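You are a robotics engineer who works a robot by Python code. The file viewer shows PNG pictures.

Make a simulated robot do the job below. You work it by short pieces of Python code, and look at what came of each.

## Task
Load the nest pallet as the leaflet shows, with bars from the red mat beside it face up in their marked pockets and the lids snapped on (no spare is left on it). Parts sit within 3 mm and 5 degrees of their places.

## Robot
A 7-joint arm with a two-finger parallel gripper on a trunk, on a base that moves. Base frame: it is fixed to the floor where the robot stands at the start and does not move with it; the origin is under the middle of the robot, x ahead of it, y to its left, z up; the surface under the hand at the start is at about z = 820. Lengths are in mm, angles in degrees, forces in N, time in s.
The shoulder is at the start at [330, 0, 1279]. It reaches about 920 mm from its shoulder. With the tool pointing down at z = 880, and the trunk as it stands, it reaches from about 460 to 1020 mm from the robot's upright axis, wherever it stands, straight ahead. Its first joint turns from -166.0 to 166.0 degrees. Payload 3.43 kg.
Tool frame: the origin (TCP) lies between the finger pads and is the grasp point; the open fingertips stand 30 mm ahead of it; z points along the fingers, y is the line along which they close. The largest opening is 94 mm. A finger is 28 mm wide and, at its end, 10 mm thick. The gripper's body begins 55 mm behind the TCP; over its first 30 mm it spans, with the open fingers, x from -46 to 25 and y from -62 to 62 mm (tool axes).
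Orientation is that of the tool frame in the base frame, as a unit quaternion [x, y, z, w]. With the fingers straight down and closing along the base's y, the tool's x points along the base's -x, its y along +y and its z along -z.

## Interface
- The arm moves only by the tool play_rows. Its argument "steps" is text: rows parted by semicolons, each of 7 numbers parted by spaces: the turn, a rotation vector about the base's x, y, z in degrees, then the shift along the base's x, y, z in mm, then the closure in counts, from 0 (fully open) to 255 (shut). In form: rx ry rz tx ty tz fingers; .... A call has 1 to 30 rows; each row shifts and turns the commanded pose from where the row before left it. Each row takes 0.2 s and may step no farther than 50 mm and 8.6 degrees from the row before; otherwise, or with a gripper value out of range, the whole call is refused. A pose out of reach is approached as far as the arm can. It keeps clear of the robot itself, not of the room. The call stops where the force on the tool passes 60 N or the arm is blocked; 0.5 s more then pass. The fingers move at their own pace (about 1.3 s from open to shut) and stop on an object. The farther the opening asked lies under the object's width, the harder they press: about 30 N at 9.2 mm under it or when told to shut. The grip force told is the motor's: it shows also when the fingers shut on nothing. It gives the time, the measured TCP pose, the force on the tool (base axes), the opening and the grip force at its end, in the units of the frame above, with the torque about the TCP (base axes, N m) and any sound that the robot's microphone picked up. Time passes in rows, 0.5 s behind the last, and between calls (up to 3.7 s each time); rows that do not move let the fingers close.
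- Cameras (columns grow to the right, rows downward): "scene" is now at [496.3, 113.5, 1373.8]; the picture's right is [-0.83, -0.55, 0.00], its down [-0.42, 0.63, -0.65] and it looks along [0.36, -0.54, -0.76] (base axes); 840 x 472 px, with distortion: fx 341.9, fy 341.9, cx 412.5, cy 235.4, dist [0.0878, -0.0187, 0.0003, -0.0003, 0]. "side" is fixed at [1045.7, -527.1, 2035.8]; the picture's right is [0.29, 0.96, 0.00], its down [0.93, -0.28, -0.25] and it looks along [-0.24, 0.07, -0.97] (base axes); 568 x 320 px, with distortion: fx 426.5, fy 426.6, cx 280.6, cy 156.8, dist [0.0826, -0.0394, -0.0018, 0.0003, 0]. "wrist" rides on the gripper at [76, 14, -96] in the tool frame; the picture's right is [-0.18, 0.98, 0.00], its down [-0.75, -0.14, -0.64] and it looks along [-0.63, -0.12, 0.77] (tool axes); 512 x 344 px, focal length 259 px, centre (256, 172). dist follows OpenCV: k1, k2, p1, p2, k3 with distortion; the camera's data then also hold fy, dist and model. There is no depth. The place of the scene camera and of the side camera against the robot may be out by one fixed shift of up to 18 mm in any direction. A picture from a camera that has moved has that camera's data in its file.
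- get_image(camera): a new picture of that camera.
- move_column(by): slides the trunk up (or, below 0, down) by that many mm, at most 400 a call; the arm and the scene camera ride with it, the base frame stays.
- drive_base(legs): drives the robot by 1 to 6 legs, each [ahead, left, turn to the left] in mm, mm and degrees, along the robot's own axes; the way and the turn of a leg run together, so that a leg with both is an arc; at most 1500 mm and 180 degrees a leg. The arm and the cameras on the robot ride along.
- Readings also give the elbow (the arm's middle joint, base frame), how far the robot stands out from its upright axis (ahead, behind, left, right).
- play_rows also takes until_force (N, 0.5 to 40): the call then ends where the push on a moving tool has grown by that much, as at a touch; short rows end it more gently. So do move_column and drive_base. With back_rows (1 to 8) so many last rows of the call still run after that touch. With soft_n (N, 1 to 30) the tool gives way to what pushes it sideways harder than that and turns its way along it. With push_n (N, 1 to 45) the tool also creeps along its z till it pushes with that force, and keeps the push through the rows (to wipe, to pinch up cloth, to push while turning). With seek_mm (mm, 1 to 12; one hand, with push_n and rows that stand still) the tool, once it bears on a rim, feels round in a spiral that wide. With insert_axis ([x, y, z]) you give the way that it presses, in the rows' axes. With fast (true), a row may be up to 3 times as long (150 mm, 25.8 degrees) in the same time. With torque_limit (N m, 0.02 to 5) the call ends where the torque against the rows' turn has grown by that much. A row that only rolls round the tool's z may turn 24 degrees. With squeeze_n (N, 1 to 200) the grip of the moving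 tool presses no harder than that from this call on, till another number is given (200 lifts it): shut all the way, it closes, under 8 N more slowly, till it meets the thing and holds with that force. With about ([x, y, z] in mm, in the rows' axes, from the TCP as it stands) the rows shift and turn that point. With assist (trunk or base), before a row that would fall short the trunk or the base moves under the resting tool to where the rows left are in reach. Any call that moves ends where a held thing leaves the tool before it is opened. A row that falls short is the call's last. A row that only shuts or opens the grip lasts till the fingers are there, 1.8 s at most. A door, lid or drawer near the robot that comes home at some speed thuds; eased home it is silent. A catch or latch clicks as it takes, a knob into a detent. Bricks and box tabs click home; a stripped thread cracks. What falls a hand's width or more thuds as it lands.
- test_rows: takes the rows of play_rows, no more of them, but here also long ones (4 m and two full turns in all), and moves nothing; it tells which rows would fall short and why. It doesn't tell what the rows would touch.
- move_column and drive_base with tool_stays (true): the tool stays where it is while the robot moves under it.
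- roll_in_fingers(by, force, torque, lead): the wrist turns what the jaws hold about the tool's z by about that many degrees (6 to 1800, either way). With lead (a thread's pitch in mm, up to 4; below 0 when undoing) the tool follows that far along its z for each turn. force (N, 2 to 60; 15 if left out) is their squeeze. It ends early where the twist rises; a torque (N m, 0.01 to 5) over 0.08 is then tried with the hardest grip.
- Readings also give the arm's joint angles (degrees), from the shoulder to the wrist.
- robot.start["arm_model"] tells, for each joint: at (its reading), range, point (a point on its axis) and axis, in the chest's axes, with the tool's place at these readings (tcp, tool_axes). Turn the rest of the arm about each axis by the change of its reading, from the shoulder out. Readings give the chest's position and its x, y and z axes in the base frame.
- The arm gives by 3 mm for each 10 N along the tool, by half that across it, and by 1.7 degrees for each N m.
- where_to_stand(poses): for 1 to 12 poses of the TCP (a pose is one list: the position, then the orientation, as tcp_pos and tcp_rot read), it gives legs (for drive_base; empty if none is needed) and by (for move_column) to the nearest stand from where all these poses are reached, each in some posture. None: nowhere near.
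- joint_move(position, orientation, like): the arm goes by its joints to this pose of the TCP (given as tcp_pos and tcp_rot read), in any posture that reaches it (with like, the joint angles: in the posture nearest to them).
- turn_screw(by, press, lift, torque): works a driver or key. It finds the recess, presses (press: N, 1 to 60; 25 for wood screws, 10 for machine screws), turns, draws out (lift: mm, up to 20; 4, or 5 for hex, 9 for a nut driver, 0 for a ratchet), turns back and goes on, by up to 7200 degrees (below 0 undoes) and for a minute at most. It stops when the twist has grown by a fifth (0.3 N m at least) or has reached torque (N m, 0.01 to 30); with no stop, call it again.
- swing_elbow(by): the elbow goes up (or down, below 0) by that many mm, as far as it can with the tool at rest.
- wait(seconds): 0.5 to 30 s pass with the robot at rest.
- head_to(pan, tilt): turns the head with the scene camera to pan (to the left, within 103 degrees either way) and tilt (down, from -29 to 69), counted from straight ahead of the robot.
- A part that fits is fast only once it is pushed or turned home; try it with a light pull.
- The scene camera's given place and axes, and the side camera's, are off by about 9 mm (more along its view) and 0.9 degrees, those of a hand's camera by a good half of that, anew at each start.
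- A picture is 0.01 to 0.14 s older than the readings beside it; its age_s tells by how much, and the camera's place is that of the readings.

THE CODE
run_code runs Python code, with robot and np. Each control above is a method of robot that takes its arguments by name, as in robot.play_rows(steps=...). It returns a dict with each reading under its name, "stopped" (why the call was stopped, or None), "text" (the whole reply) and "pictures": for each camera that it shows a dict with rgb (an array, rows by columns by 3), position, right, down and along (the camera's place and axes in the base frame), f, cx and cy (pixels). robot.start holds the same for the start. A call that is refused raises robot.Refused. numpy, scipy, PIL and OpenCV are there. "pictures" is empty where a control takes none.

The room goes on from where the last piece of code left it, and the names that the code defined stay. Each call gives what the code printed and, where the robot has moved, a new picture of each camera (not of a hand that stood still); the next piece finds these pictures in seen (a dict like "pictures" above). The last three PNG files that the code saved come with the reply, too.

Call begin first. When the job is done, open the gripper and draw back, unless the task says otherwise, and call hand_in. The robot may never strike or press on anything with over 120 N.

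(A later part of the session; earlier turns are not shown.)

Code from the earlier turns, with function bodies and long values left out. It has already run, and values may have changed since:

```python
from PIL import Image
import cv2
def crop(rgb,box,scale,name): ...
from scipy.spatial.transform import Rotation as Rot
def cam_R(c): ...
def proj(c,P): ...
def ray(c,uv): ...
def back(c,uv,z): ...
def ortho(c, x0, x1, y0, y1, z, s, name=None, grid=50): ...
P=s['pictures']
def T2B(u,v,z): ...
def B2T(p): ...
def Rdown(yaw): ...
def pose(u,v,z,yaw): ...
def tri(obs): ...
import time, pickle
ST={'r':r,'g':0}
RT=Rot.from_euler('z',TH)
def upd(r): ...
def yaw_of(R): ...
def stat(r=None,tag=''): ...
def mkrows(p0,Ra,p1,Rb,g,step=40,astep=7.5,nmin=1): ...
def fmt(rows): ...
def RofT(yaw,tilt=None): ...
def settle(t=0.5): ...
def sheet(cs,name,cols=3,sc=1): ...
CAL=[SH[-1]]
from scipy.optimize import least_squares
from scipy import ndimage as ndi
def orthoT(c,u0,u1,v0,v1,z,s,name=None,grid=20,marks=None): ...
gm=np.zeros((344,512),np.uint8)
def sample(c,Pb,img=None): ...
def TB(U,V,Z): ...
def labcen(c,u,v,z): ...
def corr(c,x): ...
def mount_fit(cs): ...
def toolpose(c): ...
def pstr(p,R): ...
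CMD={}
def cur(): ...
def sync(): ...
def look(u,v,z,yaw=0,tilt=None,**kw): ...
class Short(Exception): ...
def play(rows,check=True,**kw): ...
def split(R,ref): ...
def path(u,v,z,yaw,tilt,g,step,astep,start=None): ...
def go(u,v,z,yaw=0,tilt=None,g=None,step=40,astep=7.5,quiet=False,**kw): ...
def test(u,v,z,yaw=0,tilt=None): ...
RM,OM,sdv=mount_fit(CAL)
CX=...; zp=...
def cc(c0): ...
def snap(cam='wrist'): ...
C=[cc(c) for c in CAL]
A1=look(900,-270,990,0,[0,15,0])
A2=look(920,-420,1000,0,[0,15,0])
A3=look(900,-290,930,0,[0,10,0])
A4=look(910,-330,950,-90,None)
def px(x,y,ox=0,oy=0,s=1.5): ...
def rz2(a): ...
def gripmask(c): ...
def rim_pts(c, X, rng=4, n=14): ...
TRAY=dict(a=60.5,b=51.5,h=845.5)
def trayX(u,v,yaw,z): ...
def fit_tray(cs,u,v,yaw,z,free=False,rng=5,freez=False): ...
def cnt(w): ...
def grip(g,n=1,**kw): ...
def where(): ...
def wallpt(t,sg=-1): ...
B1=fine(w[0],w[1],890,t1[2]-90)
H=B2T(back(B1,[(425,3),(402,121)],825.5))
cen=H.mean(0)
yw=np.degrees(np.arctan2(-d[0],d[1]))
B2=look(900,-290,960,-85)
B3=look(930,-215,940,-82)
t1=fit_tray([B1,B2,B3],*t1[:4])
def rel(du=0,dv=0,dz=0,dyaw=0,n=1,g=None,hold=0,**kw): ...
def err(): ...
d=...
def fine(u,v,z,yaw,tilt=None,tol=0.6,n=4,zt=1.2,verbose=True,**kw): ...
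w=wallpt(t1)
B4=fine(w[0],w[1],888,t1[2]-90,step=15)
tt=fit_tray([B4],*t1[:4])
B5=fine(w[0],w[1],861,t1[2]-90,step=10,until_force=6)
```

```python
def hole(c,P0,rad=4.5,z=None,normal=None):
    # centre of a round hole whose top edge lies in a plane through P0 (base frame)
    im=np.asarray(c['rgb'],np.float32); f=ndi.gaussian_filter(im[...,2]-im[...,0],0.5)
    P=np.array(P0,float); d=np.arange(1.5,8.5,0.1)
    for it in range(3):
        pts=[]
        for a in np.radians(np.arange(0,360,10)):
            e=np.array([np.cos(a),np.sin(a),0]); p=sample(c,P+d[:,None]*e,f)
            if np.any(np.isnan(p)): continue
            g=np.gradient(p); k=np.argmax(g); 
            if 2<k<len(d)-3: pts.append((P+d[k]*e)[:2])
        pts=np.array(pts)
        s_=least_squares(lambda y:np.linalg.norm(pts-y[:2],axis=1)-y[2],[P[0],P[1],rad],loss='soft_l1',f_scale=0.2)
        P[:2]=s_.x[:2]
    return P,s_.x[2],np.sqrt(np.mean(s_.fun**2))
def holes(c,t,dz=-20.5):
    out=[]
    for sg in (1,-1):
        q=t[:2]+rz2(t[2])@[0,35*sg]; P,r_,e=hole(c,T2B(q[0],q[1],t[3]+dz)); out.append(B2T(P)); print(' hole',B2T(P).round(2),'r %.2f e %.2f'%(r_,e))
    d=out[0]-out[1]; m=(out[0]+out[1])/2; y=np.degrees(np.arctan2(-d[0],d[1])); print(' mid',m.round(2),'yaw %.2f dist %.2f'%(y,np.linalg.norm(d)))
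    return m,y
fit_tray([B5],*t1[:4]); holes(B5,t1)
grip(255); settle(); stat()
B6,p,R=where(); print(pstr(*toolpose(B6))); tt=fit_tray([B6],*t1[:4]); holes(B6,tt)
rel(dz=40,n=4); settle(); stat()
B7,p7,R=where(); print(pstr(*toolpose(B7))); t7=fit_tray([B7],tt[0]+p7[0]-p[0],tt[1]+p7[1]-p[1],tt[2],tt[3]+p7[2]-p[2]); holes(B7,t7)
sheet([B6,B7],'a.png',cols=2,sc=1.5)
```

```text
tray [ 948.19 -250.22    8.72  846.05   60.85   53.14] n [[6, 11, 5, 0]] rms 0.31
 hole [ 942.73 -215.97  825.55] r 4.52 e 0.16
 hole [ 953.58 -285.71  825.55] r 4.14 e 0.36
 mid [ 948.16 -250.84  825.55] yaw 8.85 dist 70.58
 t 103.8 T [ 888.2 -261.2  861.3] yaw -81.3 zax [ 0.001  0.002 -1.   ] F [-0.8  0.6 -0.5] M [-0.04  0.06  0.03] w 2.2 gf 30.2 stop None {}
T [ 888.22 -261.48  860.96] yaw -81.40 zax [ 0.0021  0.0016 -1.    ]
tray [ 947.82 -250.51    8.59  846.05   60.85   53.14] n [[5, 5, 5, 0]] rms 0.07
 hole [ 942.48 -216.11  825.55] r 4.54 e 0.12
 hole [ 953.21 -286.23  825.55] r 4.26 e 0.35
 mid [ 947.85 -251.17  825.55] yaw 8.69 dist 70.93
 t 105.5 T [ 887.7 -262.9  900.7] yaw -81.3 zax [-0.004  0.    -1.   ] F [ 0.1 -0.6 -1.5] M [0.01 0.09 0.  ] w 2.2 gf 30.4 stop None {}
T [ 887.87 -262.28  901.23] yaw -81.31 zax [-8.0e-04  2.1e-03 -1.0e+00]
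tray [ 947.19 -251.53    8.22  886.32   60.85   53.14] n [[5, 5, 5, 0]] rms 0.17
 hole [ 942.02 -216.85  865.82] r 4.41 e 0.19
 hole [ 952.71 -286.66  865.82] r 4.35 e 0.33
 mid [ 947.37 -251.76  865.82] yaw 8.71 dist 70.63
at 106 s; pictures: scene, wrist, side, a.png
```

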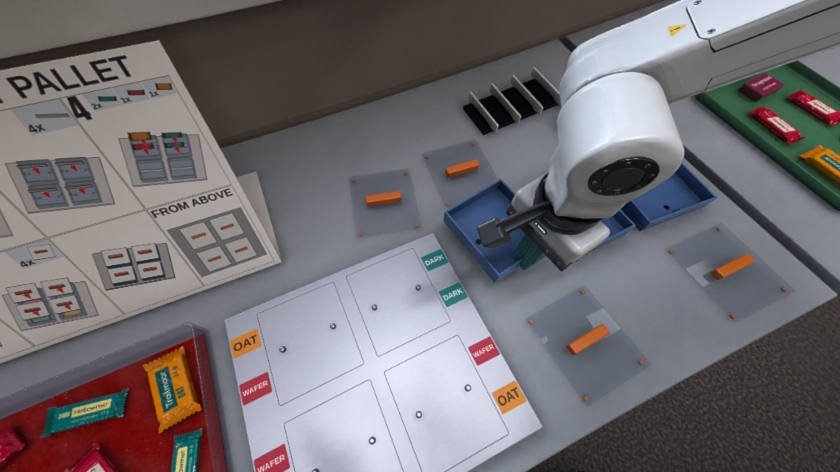

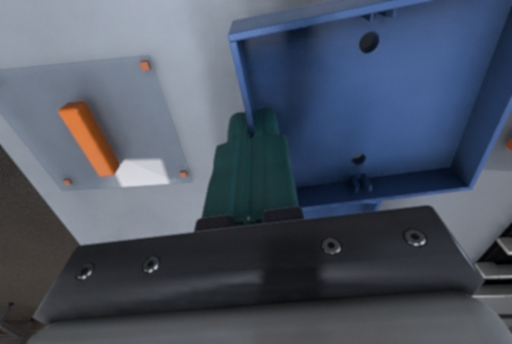

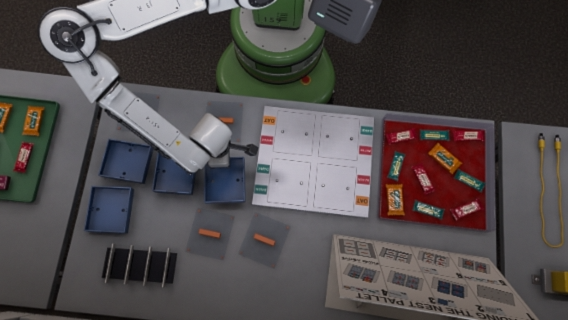

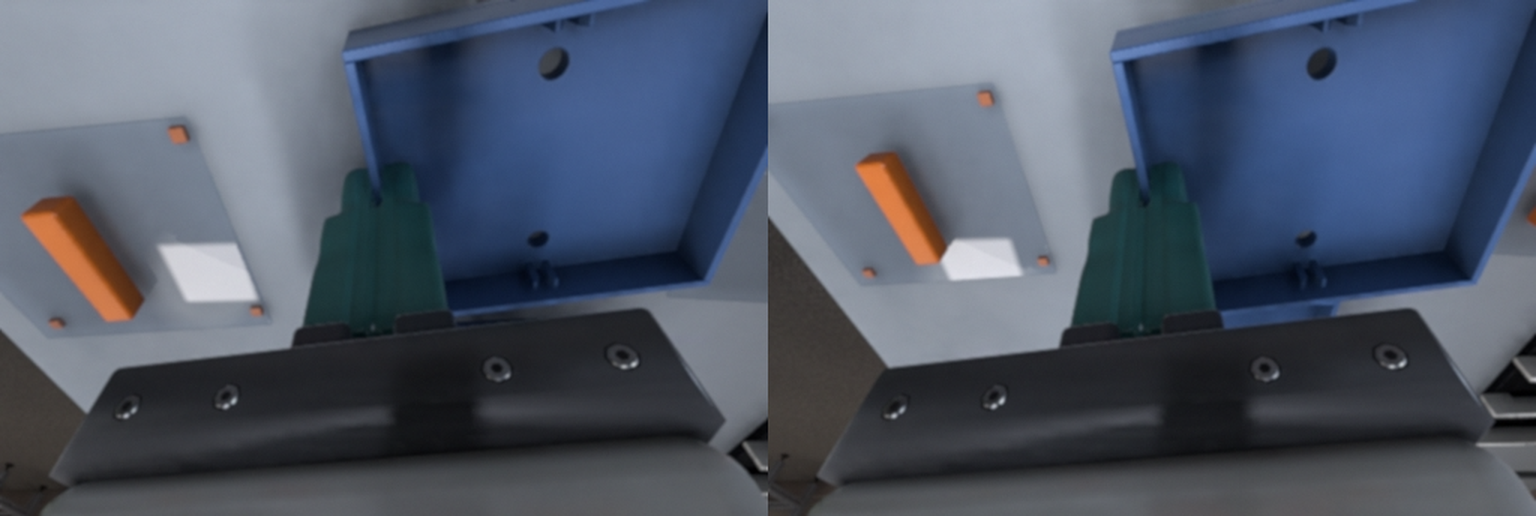

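```python
for sg,cs in ((1,[B1,B3,B4,B5]),(-1,[B1,B2,B4,B5])):
    obs=[]
    for c in cs:
        q=t1[:2]+rz2(t1[2])@[0,35*sg]
        try: Pq,r_,e=hole(c,T2B(q[0],q[1],825.5)); print(sg,B2T(Pq).round(2),round(r_,2),round(e,2)); obs.append((c,proj(c,Pq)))
        except Exception as ex: print(ex)
    X,e=tri(obs); print(B2T(X).round(2),e)
ims=[]
for c in (A1,C[4],C[6],C[7],C[8],C[15],C[16],C[19]):
    ims.append(orthoT(c,910,940,-125,105,zp,6,grid=10))
sheet(ims,'a.png',cols=1)
```

```text
1 [ 943.37 -216.61  825.5 ] 4.7 0.14
1 [ 942.56 -217.43  825.5 ] 3.93 0.3
1 [ 942.49 -217.07  825.5 ] 4.47 0.2
1 [ 942.74 -215.98  825.5 ] 4.53 0.16
[ 942.25 -216.35  827.13] [array([-0.4, -0. ]), array([-0.3, -0.5]), array([ 0.7, -0.7]), array([-0.1,  1.8])]
-1 [ 954.62 -287.12  825.5 ] 4.3 0.28
-1 [ 953.37 -287.7   825.5 ] 3.94 0.31
-1 [ 953.76 -287.17  825.5 ] 4.11 0.29
-1 [ 953.62 -285.72  825.5 ] 4.16 0.34
[ 954.06 -287.27  824.96] [array([-1.2, -0.2]), array([ 0.7, -0.8]), array([ 0.2, -0.3]), array([-0.1,  1.4])]
at 106 s; pictures: a.png
```

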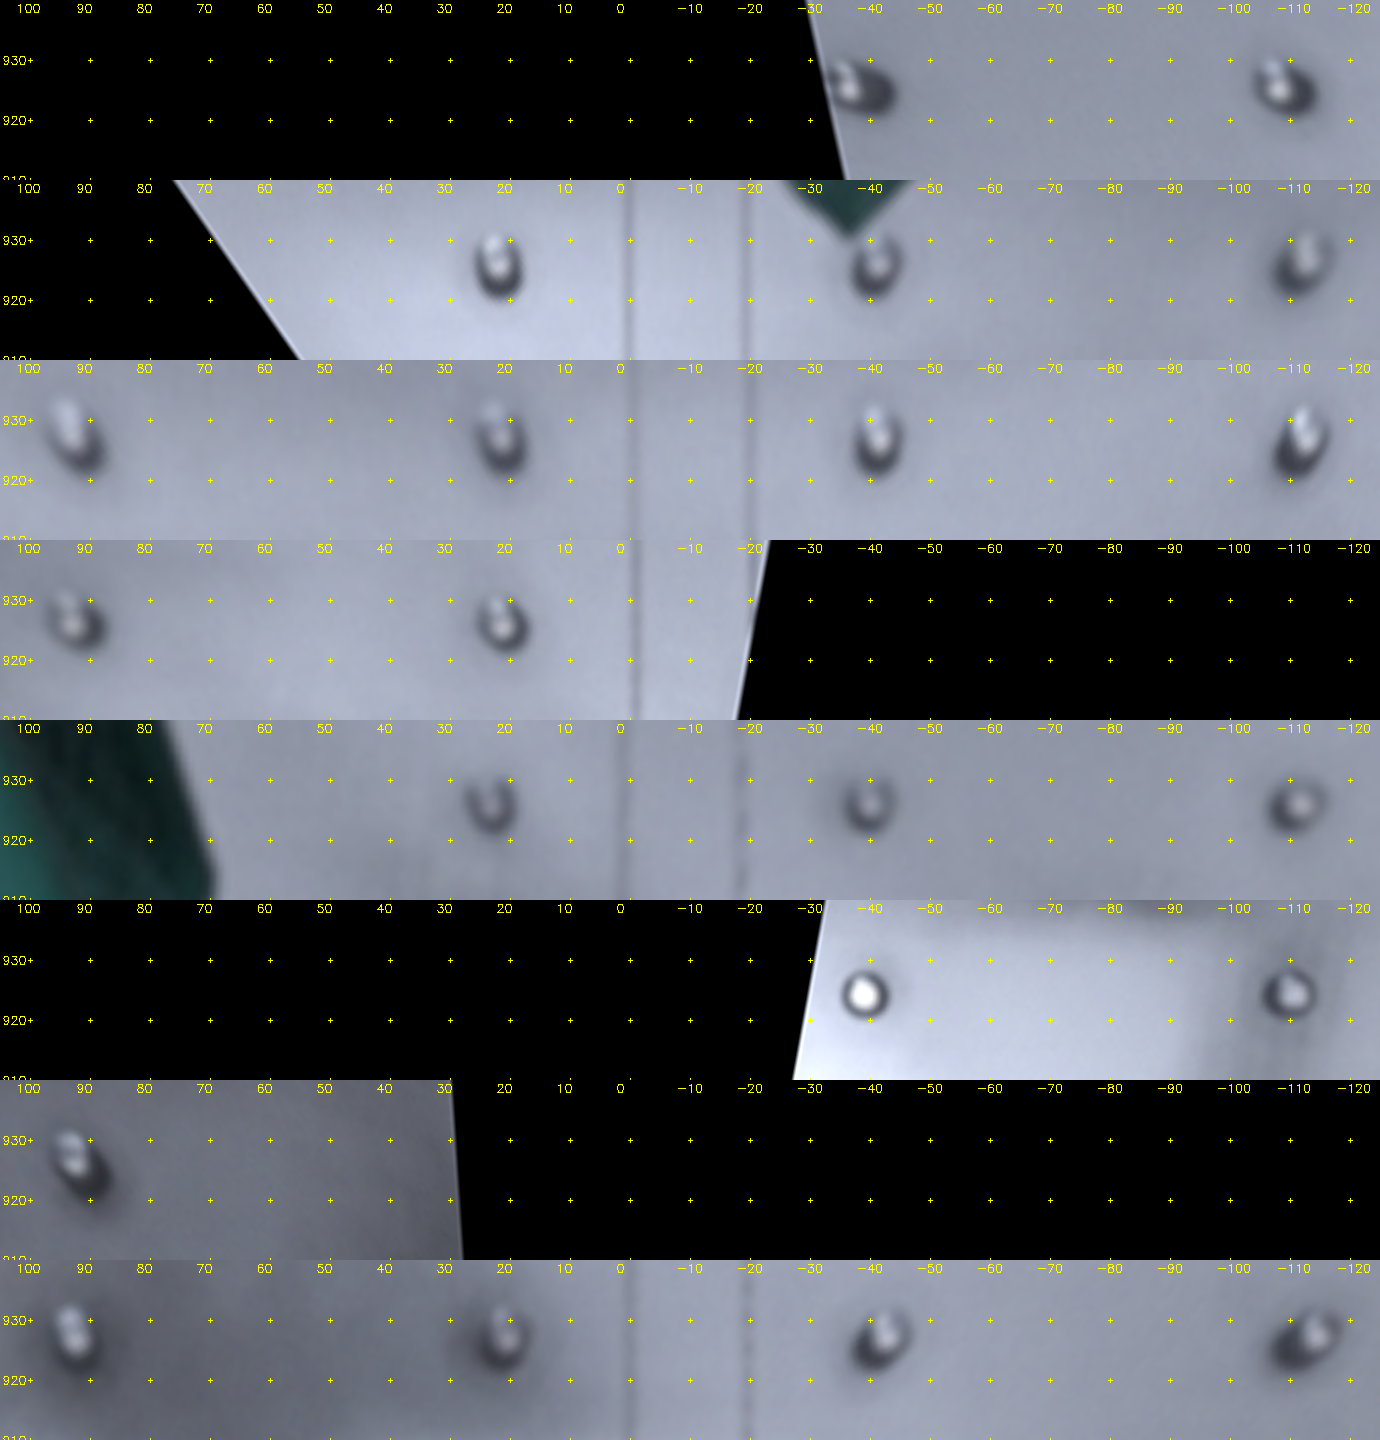

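```python
NEST={'FL':(924.7,56.0),'FR':(924.7,-75.5),'NL':(776.3,56.0),'NR':(776.3,-75.5)}
go(880,-262,925,-85)
go(864.5,56,925,-90)
print(ST['r']['joint angles'],ST['r']['elbow'])
go(864.5,90,905,-90)
T_=[]
for d in [(0,0,0),(1,0,0),(1,0,0),(0,1,0),(0,1,0),(0,0,-2),(-2,0,0),(0,-2,0),(0,0,2),(0,0,-5),(0,0,5),(0,0,0)]:
    rel(*d); c=snap(); T_.append((CMD['p'].copy(),CMD['R'],c))
orthoT(c,740,1000,-60,180,zp,4,'a.png')
```

```text
t 106.2 T [ 878.8 -262.9  925.1] yaw -84.7 zax [-0.    -0.004 -1.   ] F [ 1.  -0.2 -2.2] M [-0.02  0.09  0.01] w 2.2 gf 30.0 stop None {}
 t 108.3 T [863.8  58.6 926.4] yaw -89.7 zax [-0.007  0.004 -1.   ] F [-0.7  0.4 -1. ] M [-0.02  0.11  0.01] w 2.2 gf 29.8 stop None {}
[14.6, 84.0, -108.6, 113.1, -102.9, 75.2, 11.0] [781.4, -603.1, 1221.4]
 t 109.0 T [863.1  89.1 904.5] yaw -89.6 zax [-0.006  0.002 -1.   ] F [ 0.3  0.  -2. ] M [-0.02  0.09 -0.01] w 2.2 gf 30.4 stop None {}
at 115 s; pictures: scene, wrist, side, a.png
```

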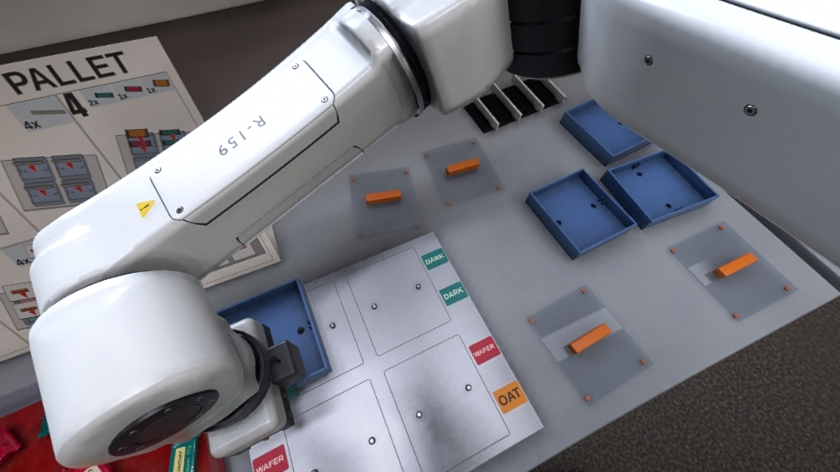

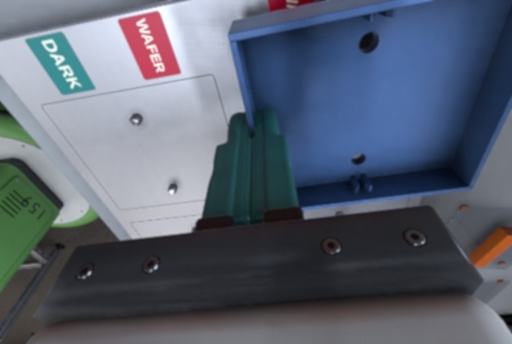

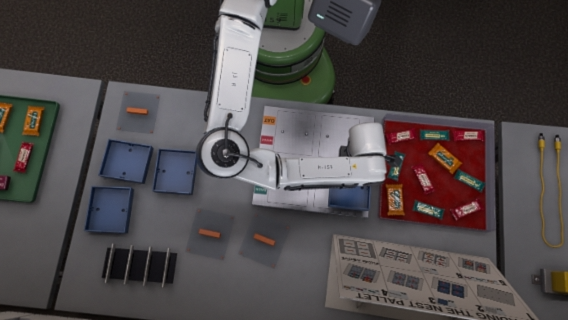

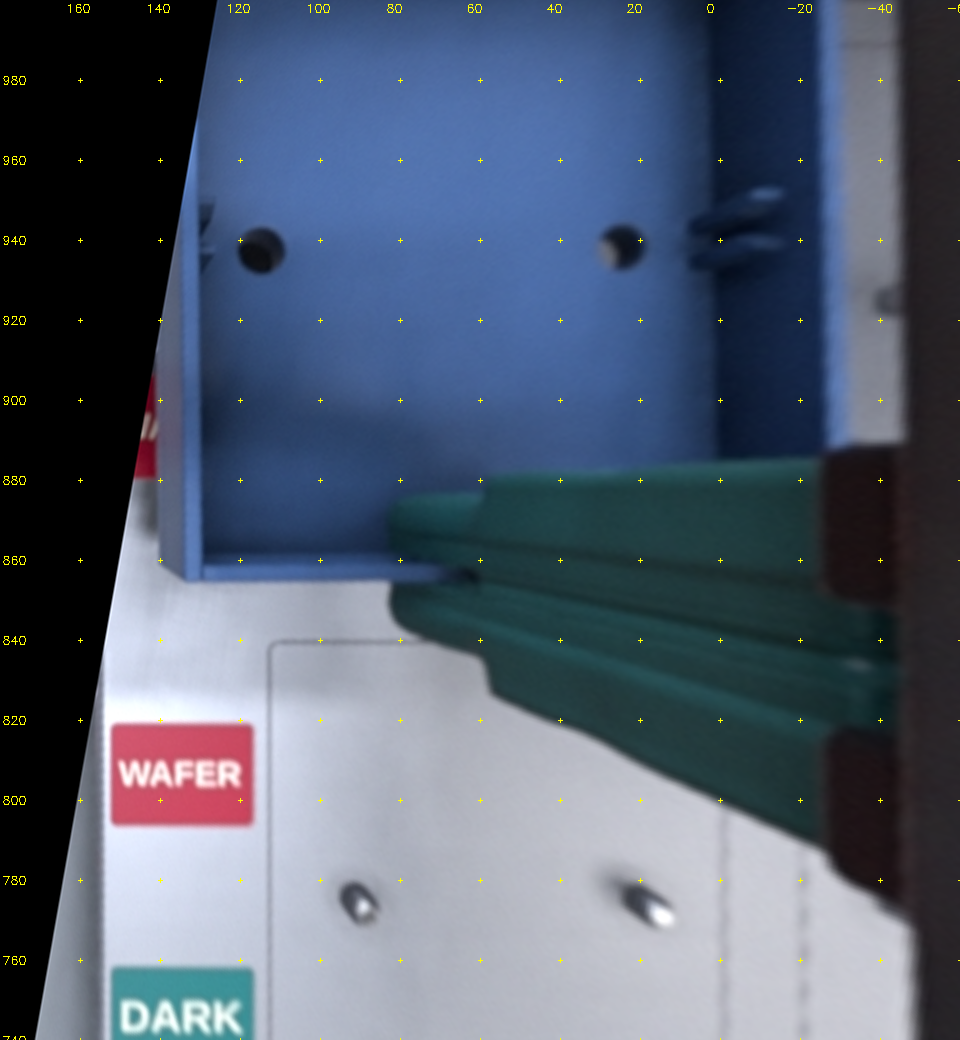

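```python
gm_open=gm.copy(); gm=np.zeros_like(gm)
for pc,Rc,c in T_:
    p,R=toolpose(c)
    a=np.array(labcen(c,806.7,134.2,zp)); b=np.array(labcen(c,745.8,134,zp))
    # the same with the commanded pose
    raw=dict(c['raw']); raw['position']=pc+Rc.apply(OM); M=(Rc*RM).as_matrix().T; raw['right'],raw['down'],raw['along']=M
    c2=corr(raw,CX); a2=np.array(labcen(c2,806.7,134.2,zp)); b2=np.array(labcen(c2,745.8,134,zp))
    print(B2T(p-pc).round(2),'rep',a[:2].round(2),b[:2].round(2),'cmd',a2[:2].round(2),b2[:2].round(2))
```

```text
[ 1.43 -0.39 -0.77] rep [808.36 137.35] [747.63 137.16] cmd [807.54 137.57] [746.99 137.63]
[-2.11 -0.94  0.82] rep [804.49 137.11] [743.36 136.98] cmd [807.65 137.78] [747.15 137.86]
[-0.09 -1.54 -0.56] rep [807.04 137.23] [746.38 137.11] cmd [807.69 138.01] [747.25 138.07]
[ 0.11 -1.85 -0.19] rep [806.38 137.02] [745.64 136.85] cmd [807.07 138.04] [746.67 138.1 ]
[-0.82  0.77 -0.06] rep [805.57 137.75] [744.44 137.64] cmd [807.2  137.43] [746.52 137.51]
[-0.36 -1.15 -0.13] rep [805.73 136.67] [744.68 136.52] cmd [806.86 137.38] [746.16 137.48]
[-0.02 -1.41 -0.31] rep [805.58 136.76] [744.7  136.59] cmd [806.21 137.57] [745.55 137.64]
[ 0.35 -0.59 -0.47] rep [806.88 137.2 ] [746.06 137.02] cmd [807.13 137.6 ] [746.49 137.67]
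Traceback (most recent call last):
  File "code29", line 9, in <module>
    print(B2T(p-pc).round(2),'rep',a[:2].round(2),b[:2].round(2),'cmd',a2[:2].round(2),b2[:2].round(2))
                                   ~^^^^
IndexError: too many indices for array: array is 0-dimensional, but 1 were indexed
at 115 s; pictures: none, as the robot has not moved
```

```python
def shift(a,b,box):
    x0,y0,x1,y1=box
    A=cv2.GaussianBlur(np.asarray(a,np.float32).mean(2),(0,0),0.8)[y0:y1,x0:x1]; B=cv2.GaussianBlur(np.asarray(b,np.float32).mean(2),(0,0),0.8)[y0:y1,x0:x1]
    W=np.eye(2,3,dtype=np.float32)
    cc_,W=cv2.findTransformECC(A,B,W,cv2.MOTION_TRANSLATION,(3,100,1e-6),None,1)
    return W[:,2].round(2),round(cc_,3)
S0=P['side']['rgb']; S1=seen['side']['rgb']
for nm,b in dict(oat=(258,110,282,150),dark=(250,180,272,200),mat=(390,125,485,220),lid=(195,220,235,250),lid2=(245,225,285,255),div=(100,240,180,290)).items(): print(nm,shift(S0,S1,b))
for pc,Rc,c in T_[:1]:
    print(labcen(c,806.7,137,zp),labcen(c,745.8,137,zp))
print(ST['r']['text'])
```

```text
oat (array([-0.46, -0.1 ], dtype=float32), 0.92)
dark (array([-0.36,  1.08], dtype=float32), 0.844)
mat (array([0.05, 0.05], dtype=float32), 0.974)
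lid (array([0.56, 0.06], dtype=float32), 0.652)
Traceback (most recent call last):
  File "code30", line 9, in <module>
    for nm,b in dict(oat=(258,110,282,150),dark=(250,180,272,200),mat=(390,125,485,220),lid=(195,220,235,250),lid2=(245,225,285,255),div=(100,240,180,290)).items(): print(nm,shift(S0,S1,b))
                                                                                                                                                                              ~~~~~^^^^^^^^^
  File "code30", line 6, in shift
    cc_,W=cv2.findTransformECC(A,B,W,cv2.MOTION_TRANSLATION,(3,100,1e-6),None,1)
          ~~~~~~~~~~~~~~~~~~~~^^^^^^^^^^^^^^^^^^^^^^^^^^^^^^^^^^^^^^^^^^^^^^^^^^
cv2.error: OpenCV(4.12.0) /io/opencv/modules/video/src/ecc.cpp:589: error: (-7:Iterations do not converge) The algorithm stopped before its convergence. The correlation is going to be minimized. Images may be uncorrelated or non-overlapped in function 'findTransformECC'
at 115 s; pictures: none, as the robot has not moved
```

```python
PAL=dict(u=850.6,v=-10.0,z=832.4,lv=144.2,lu1=43.6,lu2=104.9,lw=17.4,lh=12.45,nu=74.2,nv=65.75,oa=63.4,ob=56.6)
def pal_segments(Q):
    S=[]  # (type, axis(0: u const,1: v const), const, lo, hi, inward sign)
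    for sv in (1,-1):
        for lu in (-Q['lu2'],-Q['lu1'],Q['lu1'],Q['lu2']):
            u=Q['u']+lu; v=Q['v']+sv*Q['lv']
            for sg in (1,-1):
                S.append(('lab',0,u+sg*Q['lh'],v-13,v+13,-sg)); S.append(('lab',1,v+sg*Q['lw'],u-9,u+9,-sg))
        for su in (1,-1):
            u=Q['u']+su*Q['nu']; v=Q['v']+sv*Q['nv']
            for sg in (1,-1):
                S.append(('line',0,u+sg*Q['oa'],v-48,v+48,-sg)); S.append(('line',1,v+sg*Q['ob'],u-55,u+55,-sg))
    return S
def bodymask(c,blue=True):
    m=np.zeros((344,512),np.uint8); im=np.asarray(c['rgb'],np.float32); r_,g_,b_=im[...,0],im[...,1],im[...,2]
    w=c.get('w',94)
    fg=((g_>r_+10)&(g_>b_-6)&(r_<85)&(g_<125)).astype(np.uint8); fg=cv2.morphologyEx(fg,cv2.MORPH_OPEN,np.ones((3,3)))
    n,l=cv2.connectedComponents(fg)
    for k in range(1,n):
        ys,xs=np.where(l==k)
        if ys.max()>195 and len(ys)>800: m[l==k]=1
    if blue: m|=cv2.morphologyEx(((b_>r_+30)&(b_>g_+14)).astype(np.uint8),cv2.MORPH_OPEN,np.ones((2,2)))
    cv2.fillPoly(m,[np.array([(0,344),(30,310),(55,235),(172,218),(362,200),(450,184),(466,186),(486,215),(490,290),(512,320),(512,344)])],1)
    return cv2.dilate(m,np.ones((5,5))).astype(np.float32)
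def pal_obs(c,rng,lines=True):
    im=np.asarray(c['rgb'],np.float32); sat=im.max(2)-im.min(2); gr=im.mean(2); m=bodymask(c)
    d=np.arange(-rng,rng+.01,0.1); out=[]
    for k,(ty,ax,cst,lo,hi,inw) in enumerate(pal_segments(PAL)):
        if ty=='line' and not lines: continue
        n=3 if ty=='lab' else 8; h=(hi-lo)/n
        for t in lo+h*(np.arange(n)+.5):
            ts=t+np.linspace(-h/2,h/2,7)
            Dm,Tm=np.meshgrid(cst+inw*d,ts,indexing='ij')
            Pb=TB(Dm,Tm,PAL['z']) if ax==0 else TB(Tm,Dm,PAL['z'])
            mm=sample(c,Pb,m)
            if np.any(np.isnan(mm)) or mm.max()>0: continue
            if ty=='lab':
                p=sample(c,Pb,sat).mean(1); kmax=np.argmax(p); lo_=p[:max(kmax,1)].min(); hi_=p[kmax]
                if hi_-lo_<35: continue
                th=(lo_+hi_)/2; i=kmax
                while i>0 and p[i]>th: i-=1
                if i<3 or i>len(d)-5: continue
                dd=np.interp(th,p[i:i+2],d[i:i+2])
            else:
                p=sample(c,Pb,gr).mean(1); p=np.linspace(p[:4].mean(),p[-4:].mean(),len(p))-p; i=np.argmax(p)
                if p[i]<4 or i<6 or i>len(d)-7 or p[i]>70 or sample(c,Pb[:,3],sat).max()>40: continue
                w=np.clip(p-p[i]/2,0,None); w[abs(d-d[i])>2]=0; dd=(w*d).sum()/w.sum()
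            q=(cst+inw*dd,t) if ax==0 else (t,cst+inw*dd)
            out.append((k,proj(c,T2B(q[0],q[1],PAL['z']))))
    return out
def moved(c,y):
    # camera moved with the tool by y (base-frame shift, rotvec about the TCP)
    p,R=c['tp']; d=dict(c); Q=Rot.from_rotvec(y[3:6],degrees=True)
    d['position']=p+y[:3]+Q.apply(c['position']-p); d['right'],d['down'],d['along']=Q.apply(cam_R(c)); d['tp']=(p+y[:3],Q*R); return d
def pal_res(c,ob,Q):
    S=pal_segments(Q); k=[o[0] for o in ob]; uv=np.array([o[1] for o in ob]); X=back(c,uv,Q['z']); L=B2T(X)
    ax=np.array([S[i][1] for i in k]); cst=np.array([S[i][2] for i in k]); e=L[np.arange(len(k)),ax]-cst
    # mm -> px
    E=np.where(ax[:,None]==0,T2B(1,0,0),T2B(0,1,0)); F=np.where(ax[:,None]==0,T2B(0,1,0),T2B(1,0,0))
    a=proj(c,X+E)-uv; b=proj(c,X+F)-uv; sc=np.abs(a[:,0]*b[:,1]-a[:,1]*b[:,0])/np.linalg.norm(b,axis=1)
    return e*sc
def withtp(c):
    c=dict(c); c['tp']=toolpose(c); return c
def loc(c,sp=1.0,sr=0.12,verbose=True,lines=True):
    c=c if 'tp' in c else withtp(c); y=np.zeros(6)
    for it,rng in enumerate((3.5,2.6)):
        ob=pal_obs(moved(c,y),rng,lines)
        if len(ob)<4: print('no pallet features'); return c
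        s_=least_squares(lambda y:np.r_[pal_res(moved(c,y),ob,PAL)/0.3,y[:3]/sp,y[3:]/sr],y,loss='soft_l1'); y=s_.x
    d=moved(c,y); d['ob']=ob; sd=np.sqrt(np.diag(np.linalg.inv(s_.jac.T@s_.jac)))
    if verbose: print('loc',pstr(*d['tp']),'| d',B2T(y[:3]).round(2),'n',len(ob),'rms %.2f'%(0.3*np.sqrt(np.mean(s_.fun[:-6]**2))),'sd',sd[:3].round(2))
    return d
LC=[loc(c) for c in C]
for pc,Rc,c in T_:
    d=loc(c,verbose=False); print(B2T(pc).round(2),'loc-cmd',B2T(d['tp'][0]-pc).round(2),'rep-cmd',B2T(toolpose(c)[0]-pc).round(2))
```

```text
loc T [ 791.77  -17.5  1000.12] yaw 0.12 zax [-0.0047 -0.0023 -1.    ] | d [ 0.6   0.47 -0.11] n 108 rms 0.32 sd [0.33 0.3  0.12]
loc T [ 790.83  -22.88 1060.52] yaw -0.32 zax [-1.1e-03 -4.0e-04 -1.0e+00] | d [ 0.52  0.09 -0.25] n 113 rms 0.25 sd [0.46 0.42 0.17]
loc T [780.46  59.01 958.05] yaw -0.24 zax [-3.9e-03  3.0e-04 -1.0e+00] | d [ 1.4  -0.45  0.28] n 101 rms 0.38 sd [0.26 0.23 0.21]
loc T [ 778.18 -101.81  961.02] yaw 0.20 zax [-0.0017 -0.0011 -1.    ] | d [ 0.54 -0.27 -0.43] n 98 rms 0.34 sd [0.17 0.19 0.22]
loc T [ 833.35  -58.26 1000.97] yaw -44.73 zax [-0.0049  0.002  -1.    ] | d [ 1.12 -0.51 -0.32] n 87 rms 0.33 sd [0.39 0.33 0.19]
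loc T [ 861.37  -79.95 1019.64] yaw -90.21 zax [-7.e-04 -1.e-03 -1.e+00] | d [ 0.31 -0.12 -0.97] n 77 rms 0.37 sd [0.44 0.4  0.22]
loc T [831.13  21.86 999.42] yaw 44.75 zax [-0.0077 -0.0022 -1.    ] | d [1.3  0.26 1.01] n 112 rms 0.32 sd [0.27 0.28 0.16]
loc T [ 860.79   38.12 1020.57] yaw 90.02 zax [-0.0051 -0.0014 -1.    ] | d [ 0.32  0.42 -1.18] n 87 rms 0.31 sd [0.39 0.45 0.2 ]
loc T [ 851.74  -19.85 1020.95] yaw -0.13 zax [-0.4243 -0.0068 -0.9055] | d [ 1.29 -0.92 -0.68] n 114 rms 0.32 sd [0.48 0.37 0.21]
loc T [880.64 -19.62 979.58] yaw -0.35 zax [-0.35    0.0053 -0.9367] | d [ 0.92  0.33 -0.25] n 94 rms 0.43 sd [0.4  0.3  0.18]
loc T [859.62  98.53 927.99] yaw 0.14 zax [ 6.e-04  4.e-04 -1.e+00] | d [0.99 0.22 0.27] n 92 rms 0.46 sd [0.18 0.12 0.23]
loc T [ 861.12 -131.94  926.17] yaw 0.20 zax [ 9.e-04 -7.e-04 -1.e+00] | d [ 2.2  -0.02 -1.16] n 65 rms 0.55 sd [0.17 0.19 0.31]
loc T [ 902.13  -18.85 1099.73] yaw 0.18 zax [-0.4246 -0.0023 -0.9054] | d [ 2.14  1.28 -0.05] n 139 rms 0.26 sd [0.63 0.52 0.23]
loc T [ 780.37 -128.47  916.57] yaw 0.13 zax [ 0.0042 -0.0024 -1.    ] | d [ 0.12 -0.13 -1.22] n 64 rms 0.48 sd [0.17 0.17 0.19]
loc T [ 780.84 -132.14  938.58] yaw -90.04 zax [-3.5e-03  1.0e-04 -1.0e+00] | d [-0.17 -0.35 -0.29] n 68 rms 0.29 sd [0.26 0.22 0.21]
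loc T [ 901.01 -109.88  939.08] yaw -89.95 zax [-0.0039  0.2538 -0.9672] | d [ 0.77 -1.37  1.24] n 68 rms 0.48 sd [0.21 0.32 0.27]
loc T [808.96  74.33 955.42] yaw 103.87 zax [ 0.0307  0.0123 -0.9995] | d [ 0.81  1.05 -0.06] n 78 rms 0.33 sd [0.24 0.29 0.18]
loc T [810.49  74.06 954.9 ] yaw 103.42 zax [ 0.0295  0.0117 -0.9995] | d [ 0.2  -0.06 -0.48] n 78 rms 0.33 sd [0.26 0.31 0.19]
loc T [801.15  91.08 948.83] yaw 45.28 zax [-0.0042 -0.0019 -1.    ] | d [ 0.53  0.42 -0.56] n 82 rms 0.47 sd [0.28 0.23 0.31]
loc T [879.98  62.04 978.47] yaw 28.99 zax [-0.0087 -0.2605 -0.9654] | d [ 2.01  0.13 -0.64] n 82 rms 0.32 sd [0.32 0.25 0.19]
[864.5  90.  905. ] loc-cmd [-0.03 -1.46 -0.45] rep-cmd [ 1.43 -0.39 -0.77]
[865.5  90.  905. ] loc-cmd [-0.11 -1.83 -0.03] rep-cmd [-2.11 -0.94  0.82]
[866.5  90.  905. ] loc-cmd [-0.14 -2.32 -0.32] rep-cmd [-0.09 -1.54 -0.56]
[866.5  91.  905. ] loc-cmd [ 0.52 -2.34 -0.05] rep-cmd [ 0.11 -1.85 -0.19]
[866.5  92.  905. ] loc-cmd [ 0.06 -1.34 -0.71] rep-cmd [-0.82  0.77 -0.06]
[866.5  92.  903. ] loc-cmd [ 0.33 -1.25 -0.85] rep-cmd [-0.36 -1.15 -0.13]
[864.5  92.  903. ] loc-cmd [ 1.08 -1.53 -0.61] rep-cmd [-0.02 -1.41 -0.31]
[864.5  90.  903. ] loc-cmd [ 0.16 -1.55 -0.62] rep-cmd [ 0.35 -0.59 -0.47]
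[864.5  90.  905. ] loc-cmd [ 0.34 -1.54 -0.05] rep-cmd [ 0.56 -1.8   0.63]
[864.5  90.  900. ] loc-cmd [ 0.85 -1.46 -0.18] rep-cmd [ 0.63 -0.78  0.04]
[864.5  90.  905. ] loc-cmd [ 0.62 -1.38 -0.08] rep-cmd [ 0.29 -0.71  0.06]
[864.5  90.  905. ] loc-cmd [ 0.61 -1.38 -0.21] rep-cmd [ 0.44 -0.77  0.07]
at 115 s; pictures: none, as the robot has not moved
```

```python
keys=['u','v','z','lv','lu1','lu2','lw','lh','nu','nv','oa','ob']
RAW=list(CAL)+[A1['raw']]+[T_[i][2]['raw'] for i in (0,4,6,9)]
for rep in range(2):
    OB=[loc(cc(c),verbose=False).get('ob') for c in RAW]
    use=[i for i,o in enumerate(OB) if o]
    TP=[toolpose(c) for c in RAW]
    nk=len(keys)
    def res(x):
        Q=dict(zip(keys,x[6:6+nk])); nz=x[6+nk+2:].reshape(-1,6); e=[]
        for n_,i in enumerate(use):
            c=corr(RAW[i],x[:6]); c['tp']=TP[i]; c['f']=c['f']*(1+x[6+nk]/100)
            c=moved(c,nz[n_])
            # pallet yaw: turn the camera the other way about the pallet centre
            c['tp']=(T2B(Q['u'],Q['v'],Q['z']),Rot.identity()); c=moved(c,np.array([0,0,0,0,0,-x[6+nk+1]]))
            e.append(pal_res(c,OB[i],Q)/0.3)
        return np.r_[np.concatenate(e),x[:3]/4,x[3:6]/0.6,x[6+nk]/0.3,(nz[:,:3]/0.75).ravel(),(nz[:,3:]/0.1).ravel()]
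    x0=np.r_[CX,[PAL[k] for k in keys],0,0,np.zeros(6*len(use))]
    t0=time.time(); sol=least_squares(res,x0,loss='soft_l1',max_nfev=12); x=sol.x
    sd=np.sqrt(np.diag(np.linalg.inv(sol.jac.T@sol.jac)))
    print('CX',x[:6].round(2),sd[:6].round(2)); print({k:(round(a,2),round(b,2)) for k,a,b in zip(keys,x[6:],sd[6:])}); print('f,yaw',x[6+nk:8+nk].round(3),sd[6+nk:8+nk].round(3),'rms',np.sqrt(np.mean(sol.fun**2)),time.time()-t0)
    nz=x[8+nk:].reshape(-1,6); print(nz.std(0).round(2))
    CX=x[:6].copy(); PAL.update(dict(zip(keys,map(float,x[6:6+nk]))))
```

```text
CX [ 0.21 -0.1  -1.17 -0.35  0.07 -0.13] [0.26 0.77 1.03 0.04 0.06 0.08]
{'u': (np.float64(850.18), np.float64(0.21)), 'v': (np.float64(-9.85), np.float64(0.22)), 'z': (np.float64(832.17), np.float64(1.21)), 'lv': (np.float64(144.06), np.float64(0.23)), 'lu1': (np.float64(43.52), np.float64(0.07)), 'lu2': (np.float64(104.58), np.float64(0.17)), 'lw': (np.float64(17.62), np.float64(0.03)), 'lh': (np.float64(12.37), np.float64(0.03)), 'nu': (np.float64(74.04), np.float64(0.12)), 'nv': (np.float64(65.97), np.float64(0.1)), 'oa': (np.float64(63.73), np.float64(0.1)), 'ob': (np.float64(56.28), np.float64(0.09))}
f,yaw [0.244 0.   ] [0.109 0.094] rms 0.48402135243732547 24.372135877609253
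[0.41 0.36 0.42 0.1  0.11 0.06]
CX [ 0.24  0.37 -0.93 -0.26  0.06 -0.13] [0.26 0.77 1.04 0.04 0.06 0.08]
{'u': (np.float64(850.19), np.float64(0.22)), 'v': (np.float64(-9.88), np.float64(0.23)), 'z': (np.float64(832.38), np.float64(1.22)), 'lv': (np.float64(143.98), np.float64(0.23)), 'lu1': (np.float64(43.48), np.float64(0.07)), 'lu2': (np.float64(104.47), np.float64(0.17)), 'lw': (np.float64(17.62), np.float64(0.03)), 'lh': (np.float64(12.35), np.float64(0.03)), 'nu': (np.float64(73.98), np.float64(0.12)), 'nv': (np.float64(65.96), np.float64(0.11)), 'oa': (np.float64(63.72), np.float64(0.1)), 'ob': (np.float64(56.22), np.float64(0.09))}
f,yaw [0.181 0.002] [0.105 0.094] rms 0.43733630694304504 20.31614851951599
[0.51 0.41 0.49 0.07 0.07 0.05]
at 115 s; pictures: none, as the robot has not moved
```

```python
PAL.update(lv=144.0,lu1=43.5,lu2=104.5,nu=74.0,nv=66.0)
keys=['u','v','z','lw','lh','oa','ob']; nk=len(keys)
def bundle(RAW,OB,sp=0.75,sr=0.1):
    use=[i for i,o in enumerate(OB) if o]; TP=[toolpose(c) for c in RAW]; ng=6+nk+1
    def rv(g,nz,i):
        Q=dict(PAL); Q.update(dict(zip(keys,g[6:6+nk])))
        c=corr(RAW[i],g[:6]); c['tp']=TP[i]; c=moved(c,nz)
        c['tp']=(T2B(Q['u'],Q['v'],Q['z']),Rot.identity()); c=moved(c,np.array([0,0,0,0,0,-g[6+nk]]))
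        return pal_res(c,OB[i],Q)/0.3
    x=np.r_[CX,[PAL[k] for k in keys],0,np.zeros(6*len(use))]
    pr=np.r_[[1/4]*3,[1/0.6]*3,[0]*(nk+1),np.tile([1/sp]*3+[1/sr]*3,len(use))]
    for it in range(6):
        H=np.diag(pr**2); b=-pr**2*x; E=[]
        for n_,i in enumerate(use):
            idx=np.r_[np.arange(ng),ng+6*n_+np.arange(6)]; y=x[idx]; e=rv(y[:ng],y[ng:],i); J=[]
            for k in range(len(y)):
                y2=y.copy(); y2[k]+=1e-3; J.append((rv(y2[:ng],y2[ng:],i)-e)/1e-3)
            J=np.array(J).T; w=1/np.sqrt(1+e**2); H[np.ix_(idx,idx)]+=J.T@(J*w[:,None]); b[idx]-=J.T@(w*e); E.append(e)
        x=x+np.linalg.solve(H,b)
    sd=np.sqrt(np.diag(np.linalg.inv(H)))
    print('CX',x[:6].round(2),sd[:6].round(2)); print([(k,round(float(a),2),round(float(b),2)) for k,a,b in zip(keys+['yaw'],x[6:],sd[6:])],'rms px',0.3*np.sqrt(np.mean(np.concatenate(E)**2)))
    print(x[ng:].reshape(-1,6).std(0).round(2)); return x
for rep in range(2):
    OB=[loc(cc(c),verbose=False).get('ob') for c in RAW]
    x=bundle(RAW,OB); CX=x[:6].copy(); PAL.update(dict(zip(keys,map(float,x[6:6+nk]))))
def tool_cam(c):
    # camera in the tool frame
    p,R=toolpose(c); d=dict(c); d['position']=R.inv().apply(c['position']-p); d['right'],d['down'],d['along']=R.inv().apply(cam_R(c)); return d
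c=cc(B7['raw']); tc=tool_cam(c); print(tc['position'])
im=cv2.resize(np.ascontiguousarray(c['rgb']),None,fx=4,fy=4,interpolation=cv2.INTER_CUBIC)
for X in [(x_,y_,z_) for x_ in (14,-14) for y_ in (0,) for z_ in (30,15,0,-15,-30)]+[(x_,0,15) for x_ in (20,30,40,54)]:
    q=(proj(tc,X)+0.5)*4-0.5; cv2.drawMarker(im,(int(round(q[0])),int(round(q[1]))),(255,255,0),cv2.MARKER_CROSS,9,1)
Image.fromarray(im[50:1000,600:1500]).save('a.png')
```

```text
CX [ 0.23  1.38 -1.53 -0.22  0.06 -0.13] [0.22 0.67 0.85 0.03 0.05 0.07]
[('u', 850.21, 0.19), ('v', -9.93, 0.19), ('z', 833.69, 1.06), ('lw', 17.62, 0.02), ('lh', 12.36, 0.01), ('oa', 63.74, 0.01), ('ob', 56.23, 0.01), ('yaw', -0.0, 0.08)] rms px 0.12327361975702725
[0.6  0.52 0.51 0.04 0.04 0.04]
CX [ 0.23  1.41 -1.54 -0.21  0.05 -0.13] [0.22 0.67 0.85 0.03 0.05 0.07]
[('u', 850.21, 0.19), ('v', -9.93, 0.19), ('z', 833.71, 1.06), ('lw', 17.62, 0.02), ('lh', 12.36, 0.01), ('oa', 63.74, 0.01), ('ob', 56.23, 0.01), ('yaw', -0.0, 0.08)] rms px 0.12314442734509884
[0.6  0.52 0.51 0.04 0.04 0.04]
[ 76.51240487  13.98511517 -98.9930037 ]
at 115 s; pictures: a.png
```

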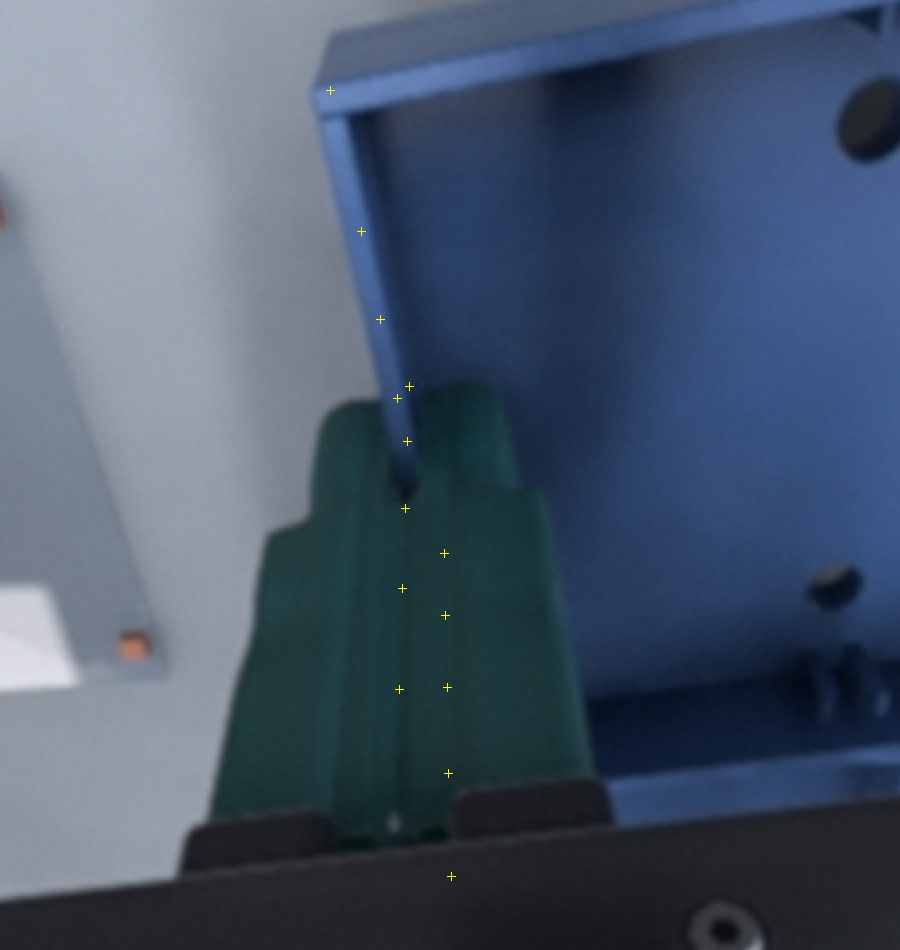

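```python
re=lambda c: cc(c['raw'])
A1,A2,A3,A4,B1,B2,B3,B4,B5,B6,B7=map(re,(A1,A2,A3,A4,B1,B2,B3,B4,B5,B6,B7))
NEST={k:(PAL['u']+a*74,PAL['v']+b*66) for k,(a,b) in dict(FL=(1,1),FR=(1,-1),NL=(-1,1),NR=(-1,-1)).items()}; print(NEST); zp=PAL['z']
ta=fit_tray([A1,A2,A3,A4],912.2,-262.9,9.26,847,free=True)
for dz in (-20,-21,-22): holes(A1,ta,dz)
tb=fit_tray([B1,B2,B3,B4,B5],948,-252,8.7,ta[3],freez=True)
for dz in (-19,-20,-21,-22): holes(B5,tb,dz)
for dz in (-20,-21): holes(B1,tb,dz)
```

```text
{'FL': (924.2091947941564, 56.07161124959745), 'FR': (924.2091947941564, -75.92838875040255), 'NL': (776.2091947941564, 56.07161124959745), 'NR': (776.2091947941564, -75.92838875040255)}
tray [ 912.42 -262.9     9.12  847.37   60.59   52.99] n [[14, 14, 12, 12], [10, 3, 9, 6], [11, 14, 6, 12], [2, 8, 0, 12]] rms 0.35
 hole [ 906.77 -228.28  827.37] r 3.81 e 0.41
 hole [ 917.82 -297.61  827.37] r 3.51 e 0.46
 mid [ 912.3  -262.95  827.37] yaw 9.06 dist 70.20
 hole [ 907.11 -228.19  826.37] r 3.88 e 0.35
 hole [ 918.08 -297.74  826.37] r 3.52 e 0.46
 mid [ 912.6  -262.96  826.37] yaw 8.97 dist 70.41
 hole [ 907.18 -228.08  825.37] r 3.84 e 0.37
 hole [ 918.32 -297.88  825.37] r 3.54 e 0.45
 mid [ 912.75 -262.98  825.37] yaw 9.07 dist 70.69
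tray [ 948.08 -252.88    8.67  847.4    60.59   52.99] n [[0, 10, 0, 12], [7, 11, 0, 12], [14, 5, 12, 6], [12, 13, 4, 7], [5, 10, 6, 0]] rms 0.38
 hole [ 942.35 -216.87  828.4 ] r 4.46 e 0.15
 hole [ 952.72 -285.38  828.4 ] r 4.06 e 0.35
 mid [ 947.54 -251.12  828.4 ] yaw 8.61 dist 69.29
 hole [ 942.74 -217.14  827.4 ] r 4.50 e 0.16
 hole [ 953.24 -286.1   827.4 ] r 4.08 e 0.33
 mid [ 947.99 -251.62  827.4 ] yaw 8.66 dist 69.75
 hole [ 943.14 -217.38  826.4 ] r 4.53 e 0.15
 hole [ 953.68 -286.91  826.4 ] r 4.12 e 0.37
 mid [ 948.41 -252.14  826.4 ] yaw 8.62 dist 70.32
 hole [ 943.54 -217.63  825.4 ] r 4.56 e 0.13
 hole [ 954.15 -287.7   825.4 ] r 4.14 e 0.35
 mid [ 948.84 -252.66  825.4 ] yaw 8.62 dist 70.86
 hole [ 943.29 -217.64  827.4 ] r 4.65 e 0.12
 hole [ 954.07 -287.61  827.4 ] r 4.31 e 0.30
 mid [ 948.68 -252.63  827.4 ] yaw 8.75 dist 70.80
 hole [ 943.81 -217.77  826.4 ] r 4.71 e 0.12
 hole [ 954.68 -288.17  826.4 ] r 4.32 e 0.30
 mid [ 949.24 -252.97  826.4 ] yaw 8.78 dist 71.23
at 115 s; pictures: none, as the robot has not moved
```

```python
TRAY.update(a=60.5,b=53.0)
def inhand_tray(c,drop=34.0):
    # returns hole midpoint in the tool frame and the tray's yaw offset
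    c=withtp(c); p,R=c['tp']; pT=B2T(p); y=yaw_of(R)
    out=[]
    for it in range(2):
        Hs=[]
        for sx in (1,-1):
            g=R.apply([35*sx,60.5,drop])+p; Pq,r_,e=hole(c,g); d=ray(c,proj(c,Pq))[0]
            o=R.inv().apply(c['position']-p); dt=R.inv().apply(d); Hs.append(o+dt*(drop-o[2])/dt[2])
        dist=np.linalg.norm(Hs[0]-Hs[1]); m=(Hs[0]+Hs[1])/2; dd=Hs[0]-Hs[1]
        if it==0: drop=o[2]+(drop-o[2])*70/dist
    ang=np.degrees(np.arctan2(dd[1],dd[0])); print('in hand',m.round(2),'ang %.2f dist %.2f'%(ang,dist)); return m,ang
def ploc(u,v,z,yaw,tol=0.35,n=4,lines=True,**kw):
    # go there and trim against the pallet
    go(u,v,z,yaw,quiet=True,**kw)
    if ST['r']['stopped']: raise Exception(ST['r']['text'])
    for i in range(n):
        c=loc(snap(),lines=lines); p,R=c['tp']; CMD['p'],CMD['R']=p,R
        d=T2B(u,v,z)-p; rv=(RofT(yaw)*R.inv()).as_rotvec(degrees=True)
        if (np.linalg.norm(d[:2])<tol and abs(d[2])<1 and np.linalg.norm(rv)<0.3) or i==n-1: break
        play([list(rv)+list(d)+[ST['g']]],check=False)
    return c
for c in (B6,B7,re(T_[-1][2])): m,ang=inhand_tray(c)
def tray_target(nest,m,ang):
    yaw=-90+ang   # tool z points down, so a turn about it is a negative yaw
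    off=(RT.inv()*RofT(yaw)).apply(m)
    return NEST[nest][0]-off[0],NEST[nest][1]-off[1],yaw,zp+m[2]+3.5
tu,tv,ty,tz=tray_target('FL',m,ang); print(tu,tv,ty,tz)
c=ploc(tu,tv,tz+19,ty,step=15)
stat(); crop(c['rgb'],(200,0,512,220),4,'a.png')
```

```text
in hand [ 0.65 60.01 33.35] ang 0.12 dist 69.99
in hand [ 0.58 60.13 33.51] ang 0.13 dist 69.87
in hand [ 0.27 60.31 34.27] ang 0.15 dist 70.02
863.8967897509776 55.640736114025565 -89.84664440430524 871.4802311603179
loc T [863.88  55.53 891.27] yaw -89.58 zax [-0.0043  0.0043 -1.    ] | d [ 0.45  1.04 -0.29] n 36 rms 0.07 sd [0.13 0.13 0.33]
loc T [864.87  55.05 890.27] yaw -90.08 zax [ 0.0029 -0.0013 -1.    ] | d [0.01 0.85 1.5 ] n 36 rms 0.06 sd [0.12 0.13 0.28]
loc T [863.04  56.29 889.99] yaw -89.64 zax [-6.0e-04 -3.8e-03 -1.0e+00] | d [ 0.42 -0.16  0.3 ] n 36 rms 0.09 sd [0.13 0.12 0.33]
loc T [864.1   55.9  891.24] yaw -89.62 zax [-9.0e-04 -1.8e-03 -1.0e+00] | d [-0.43 -0.54 -0.1 ] n 36 rms 0.08 sd [0.13 0.13 0.31]
 t 117.2 T [863.4  56.1 891.3] yaw -89.7 zax [-0.001 -0.002 -1.   ] F [-0.1  0.4 -1.6] M [-0.01  0.1   0.03] w 2.2 gf 30.2 stop None {}
at 117 s; pictures: scene, wrist, side, a.png
```

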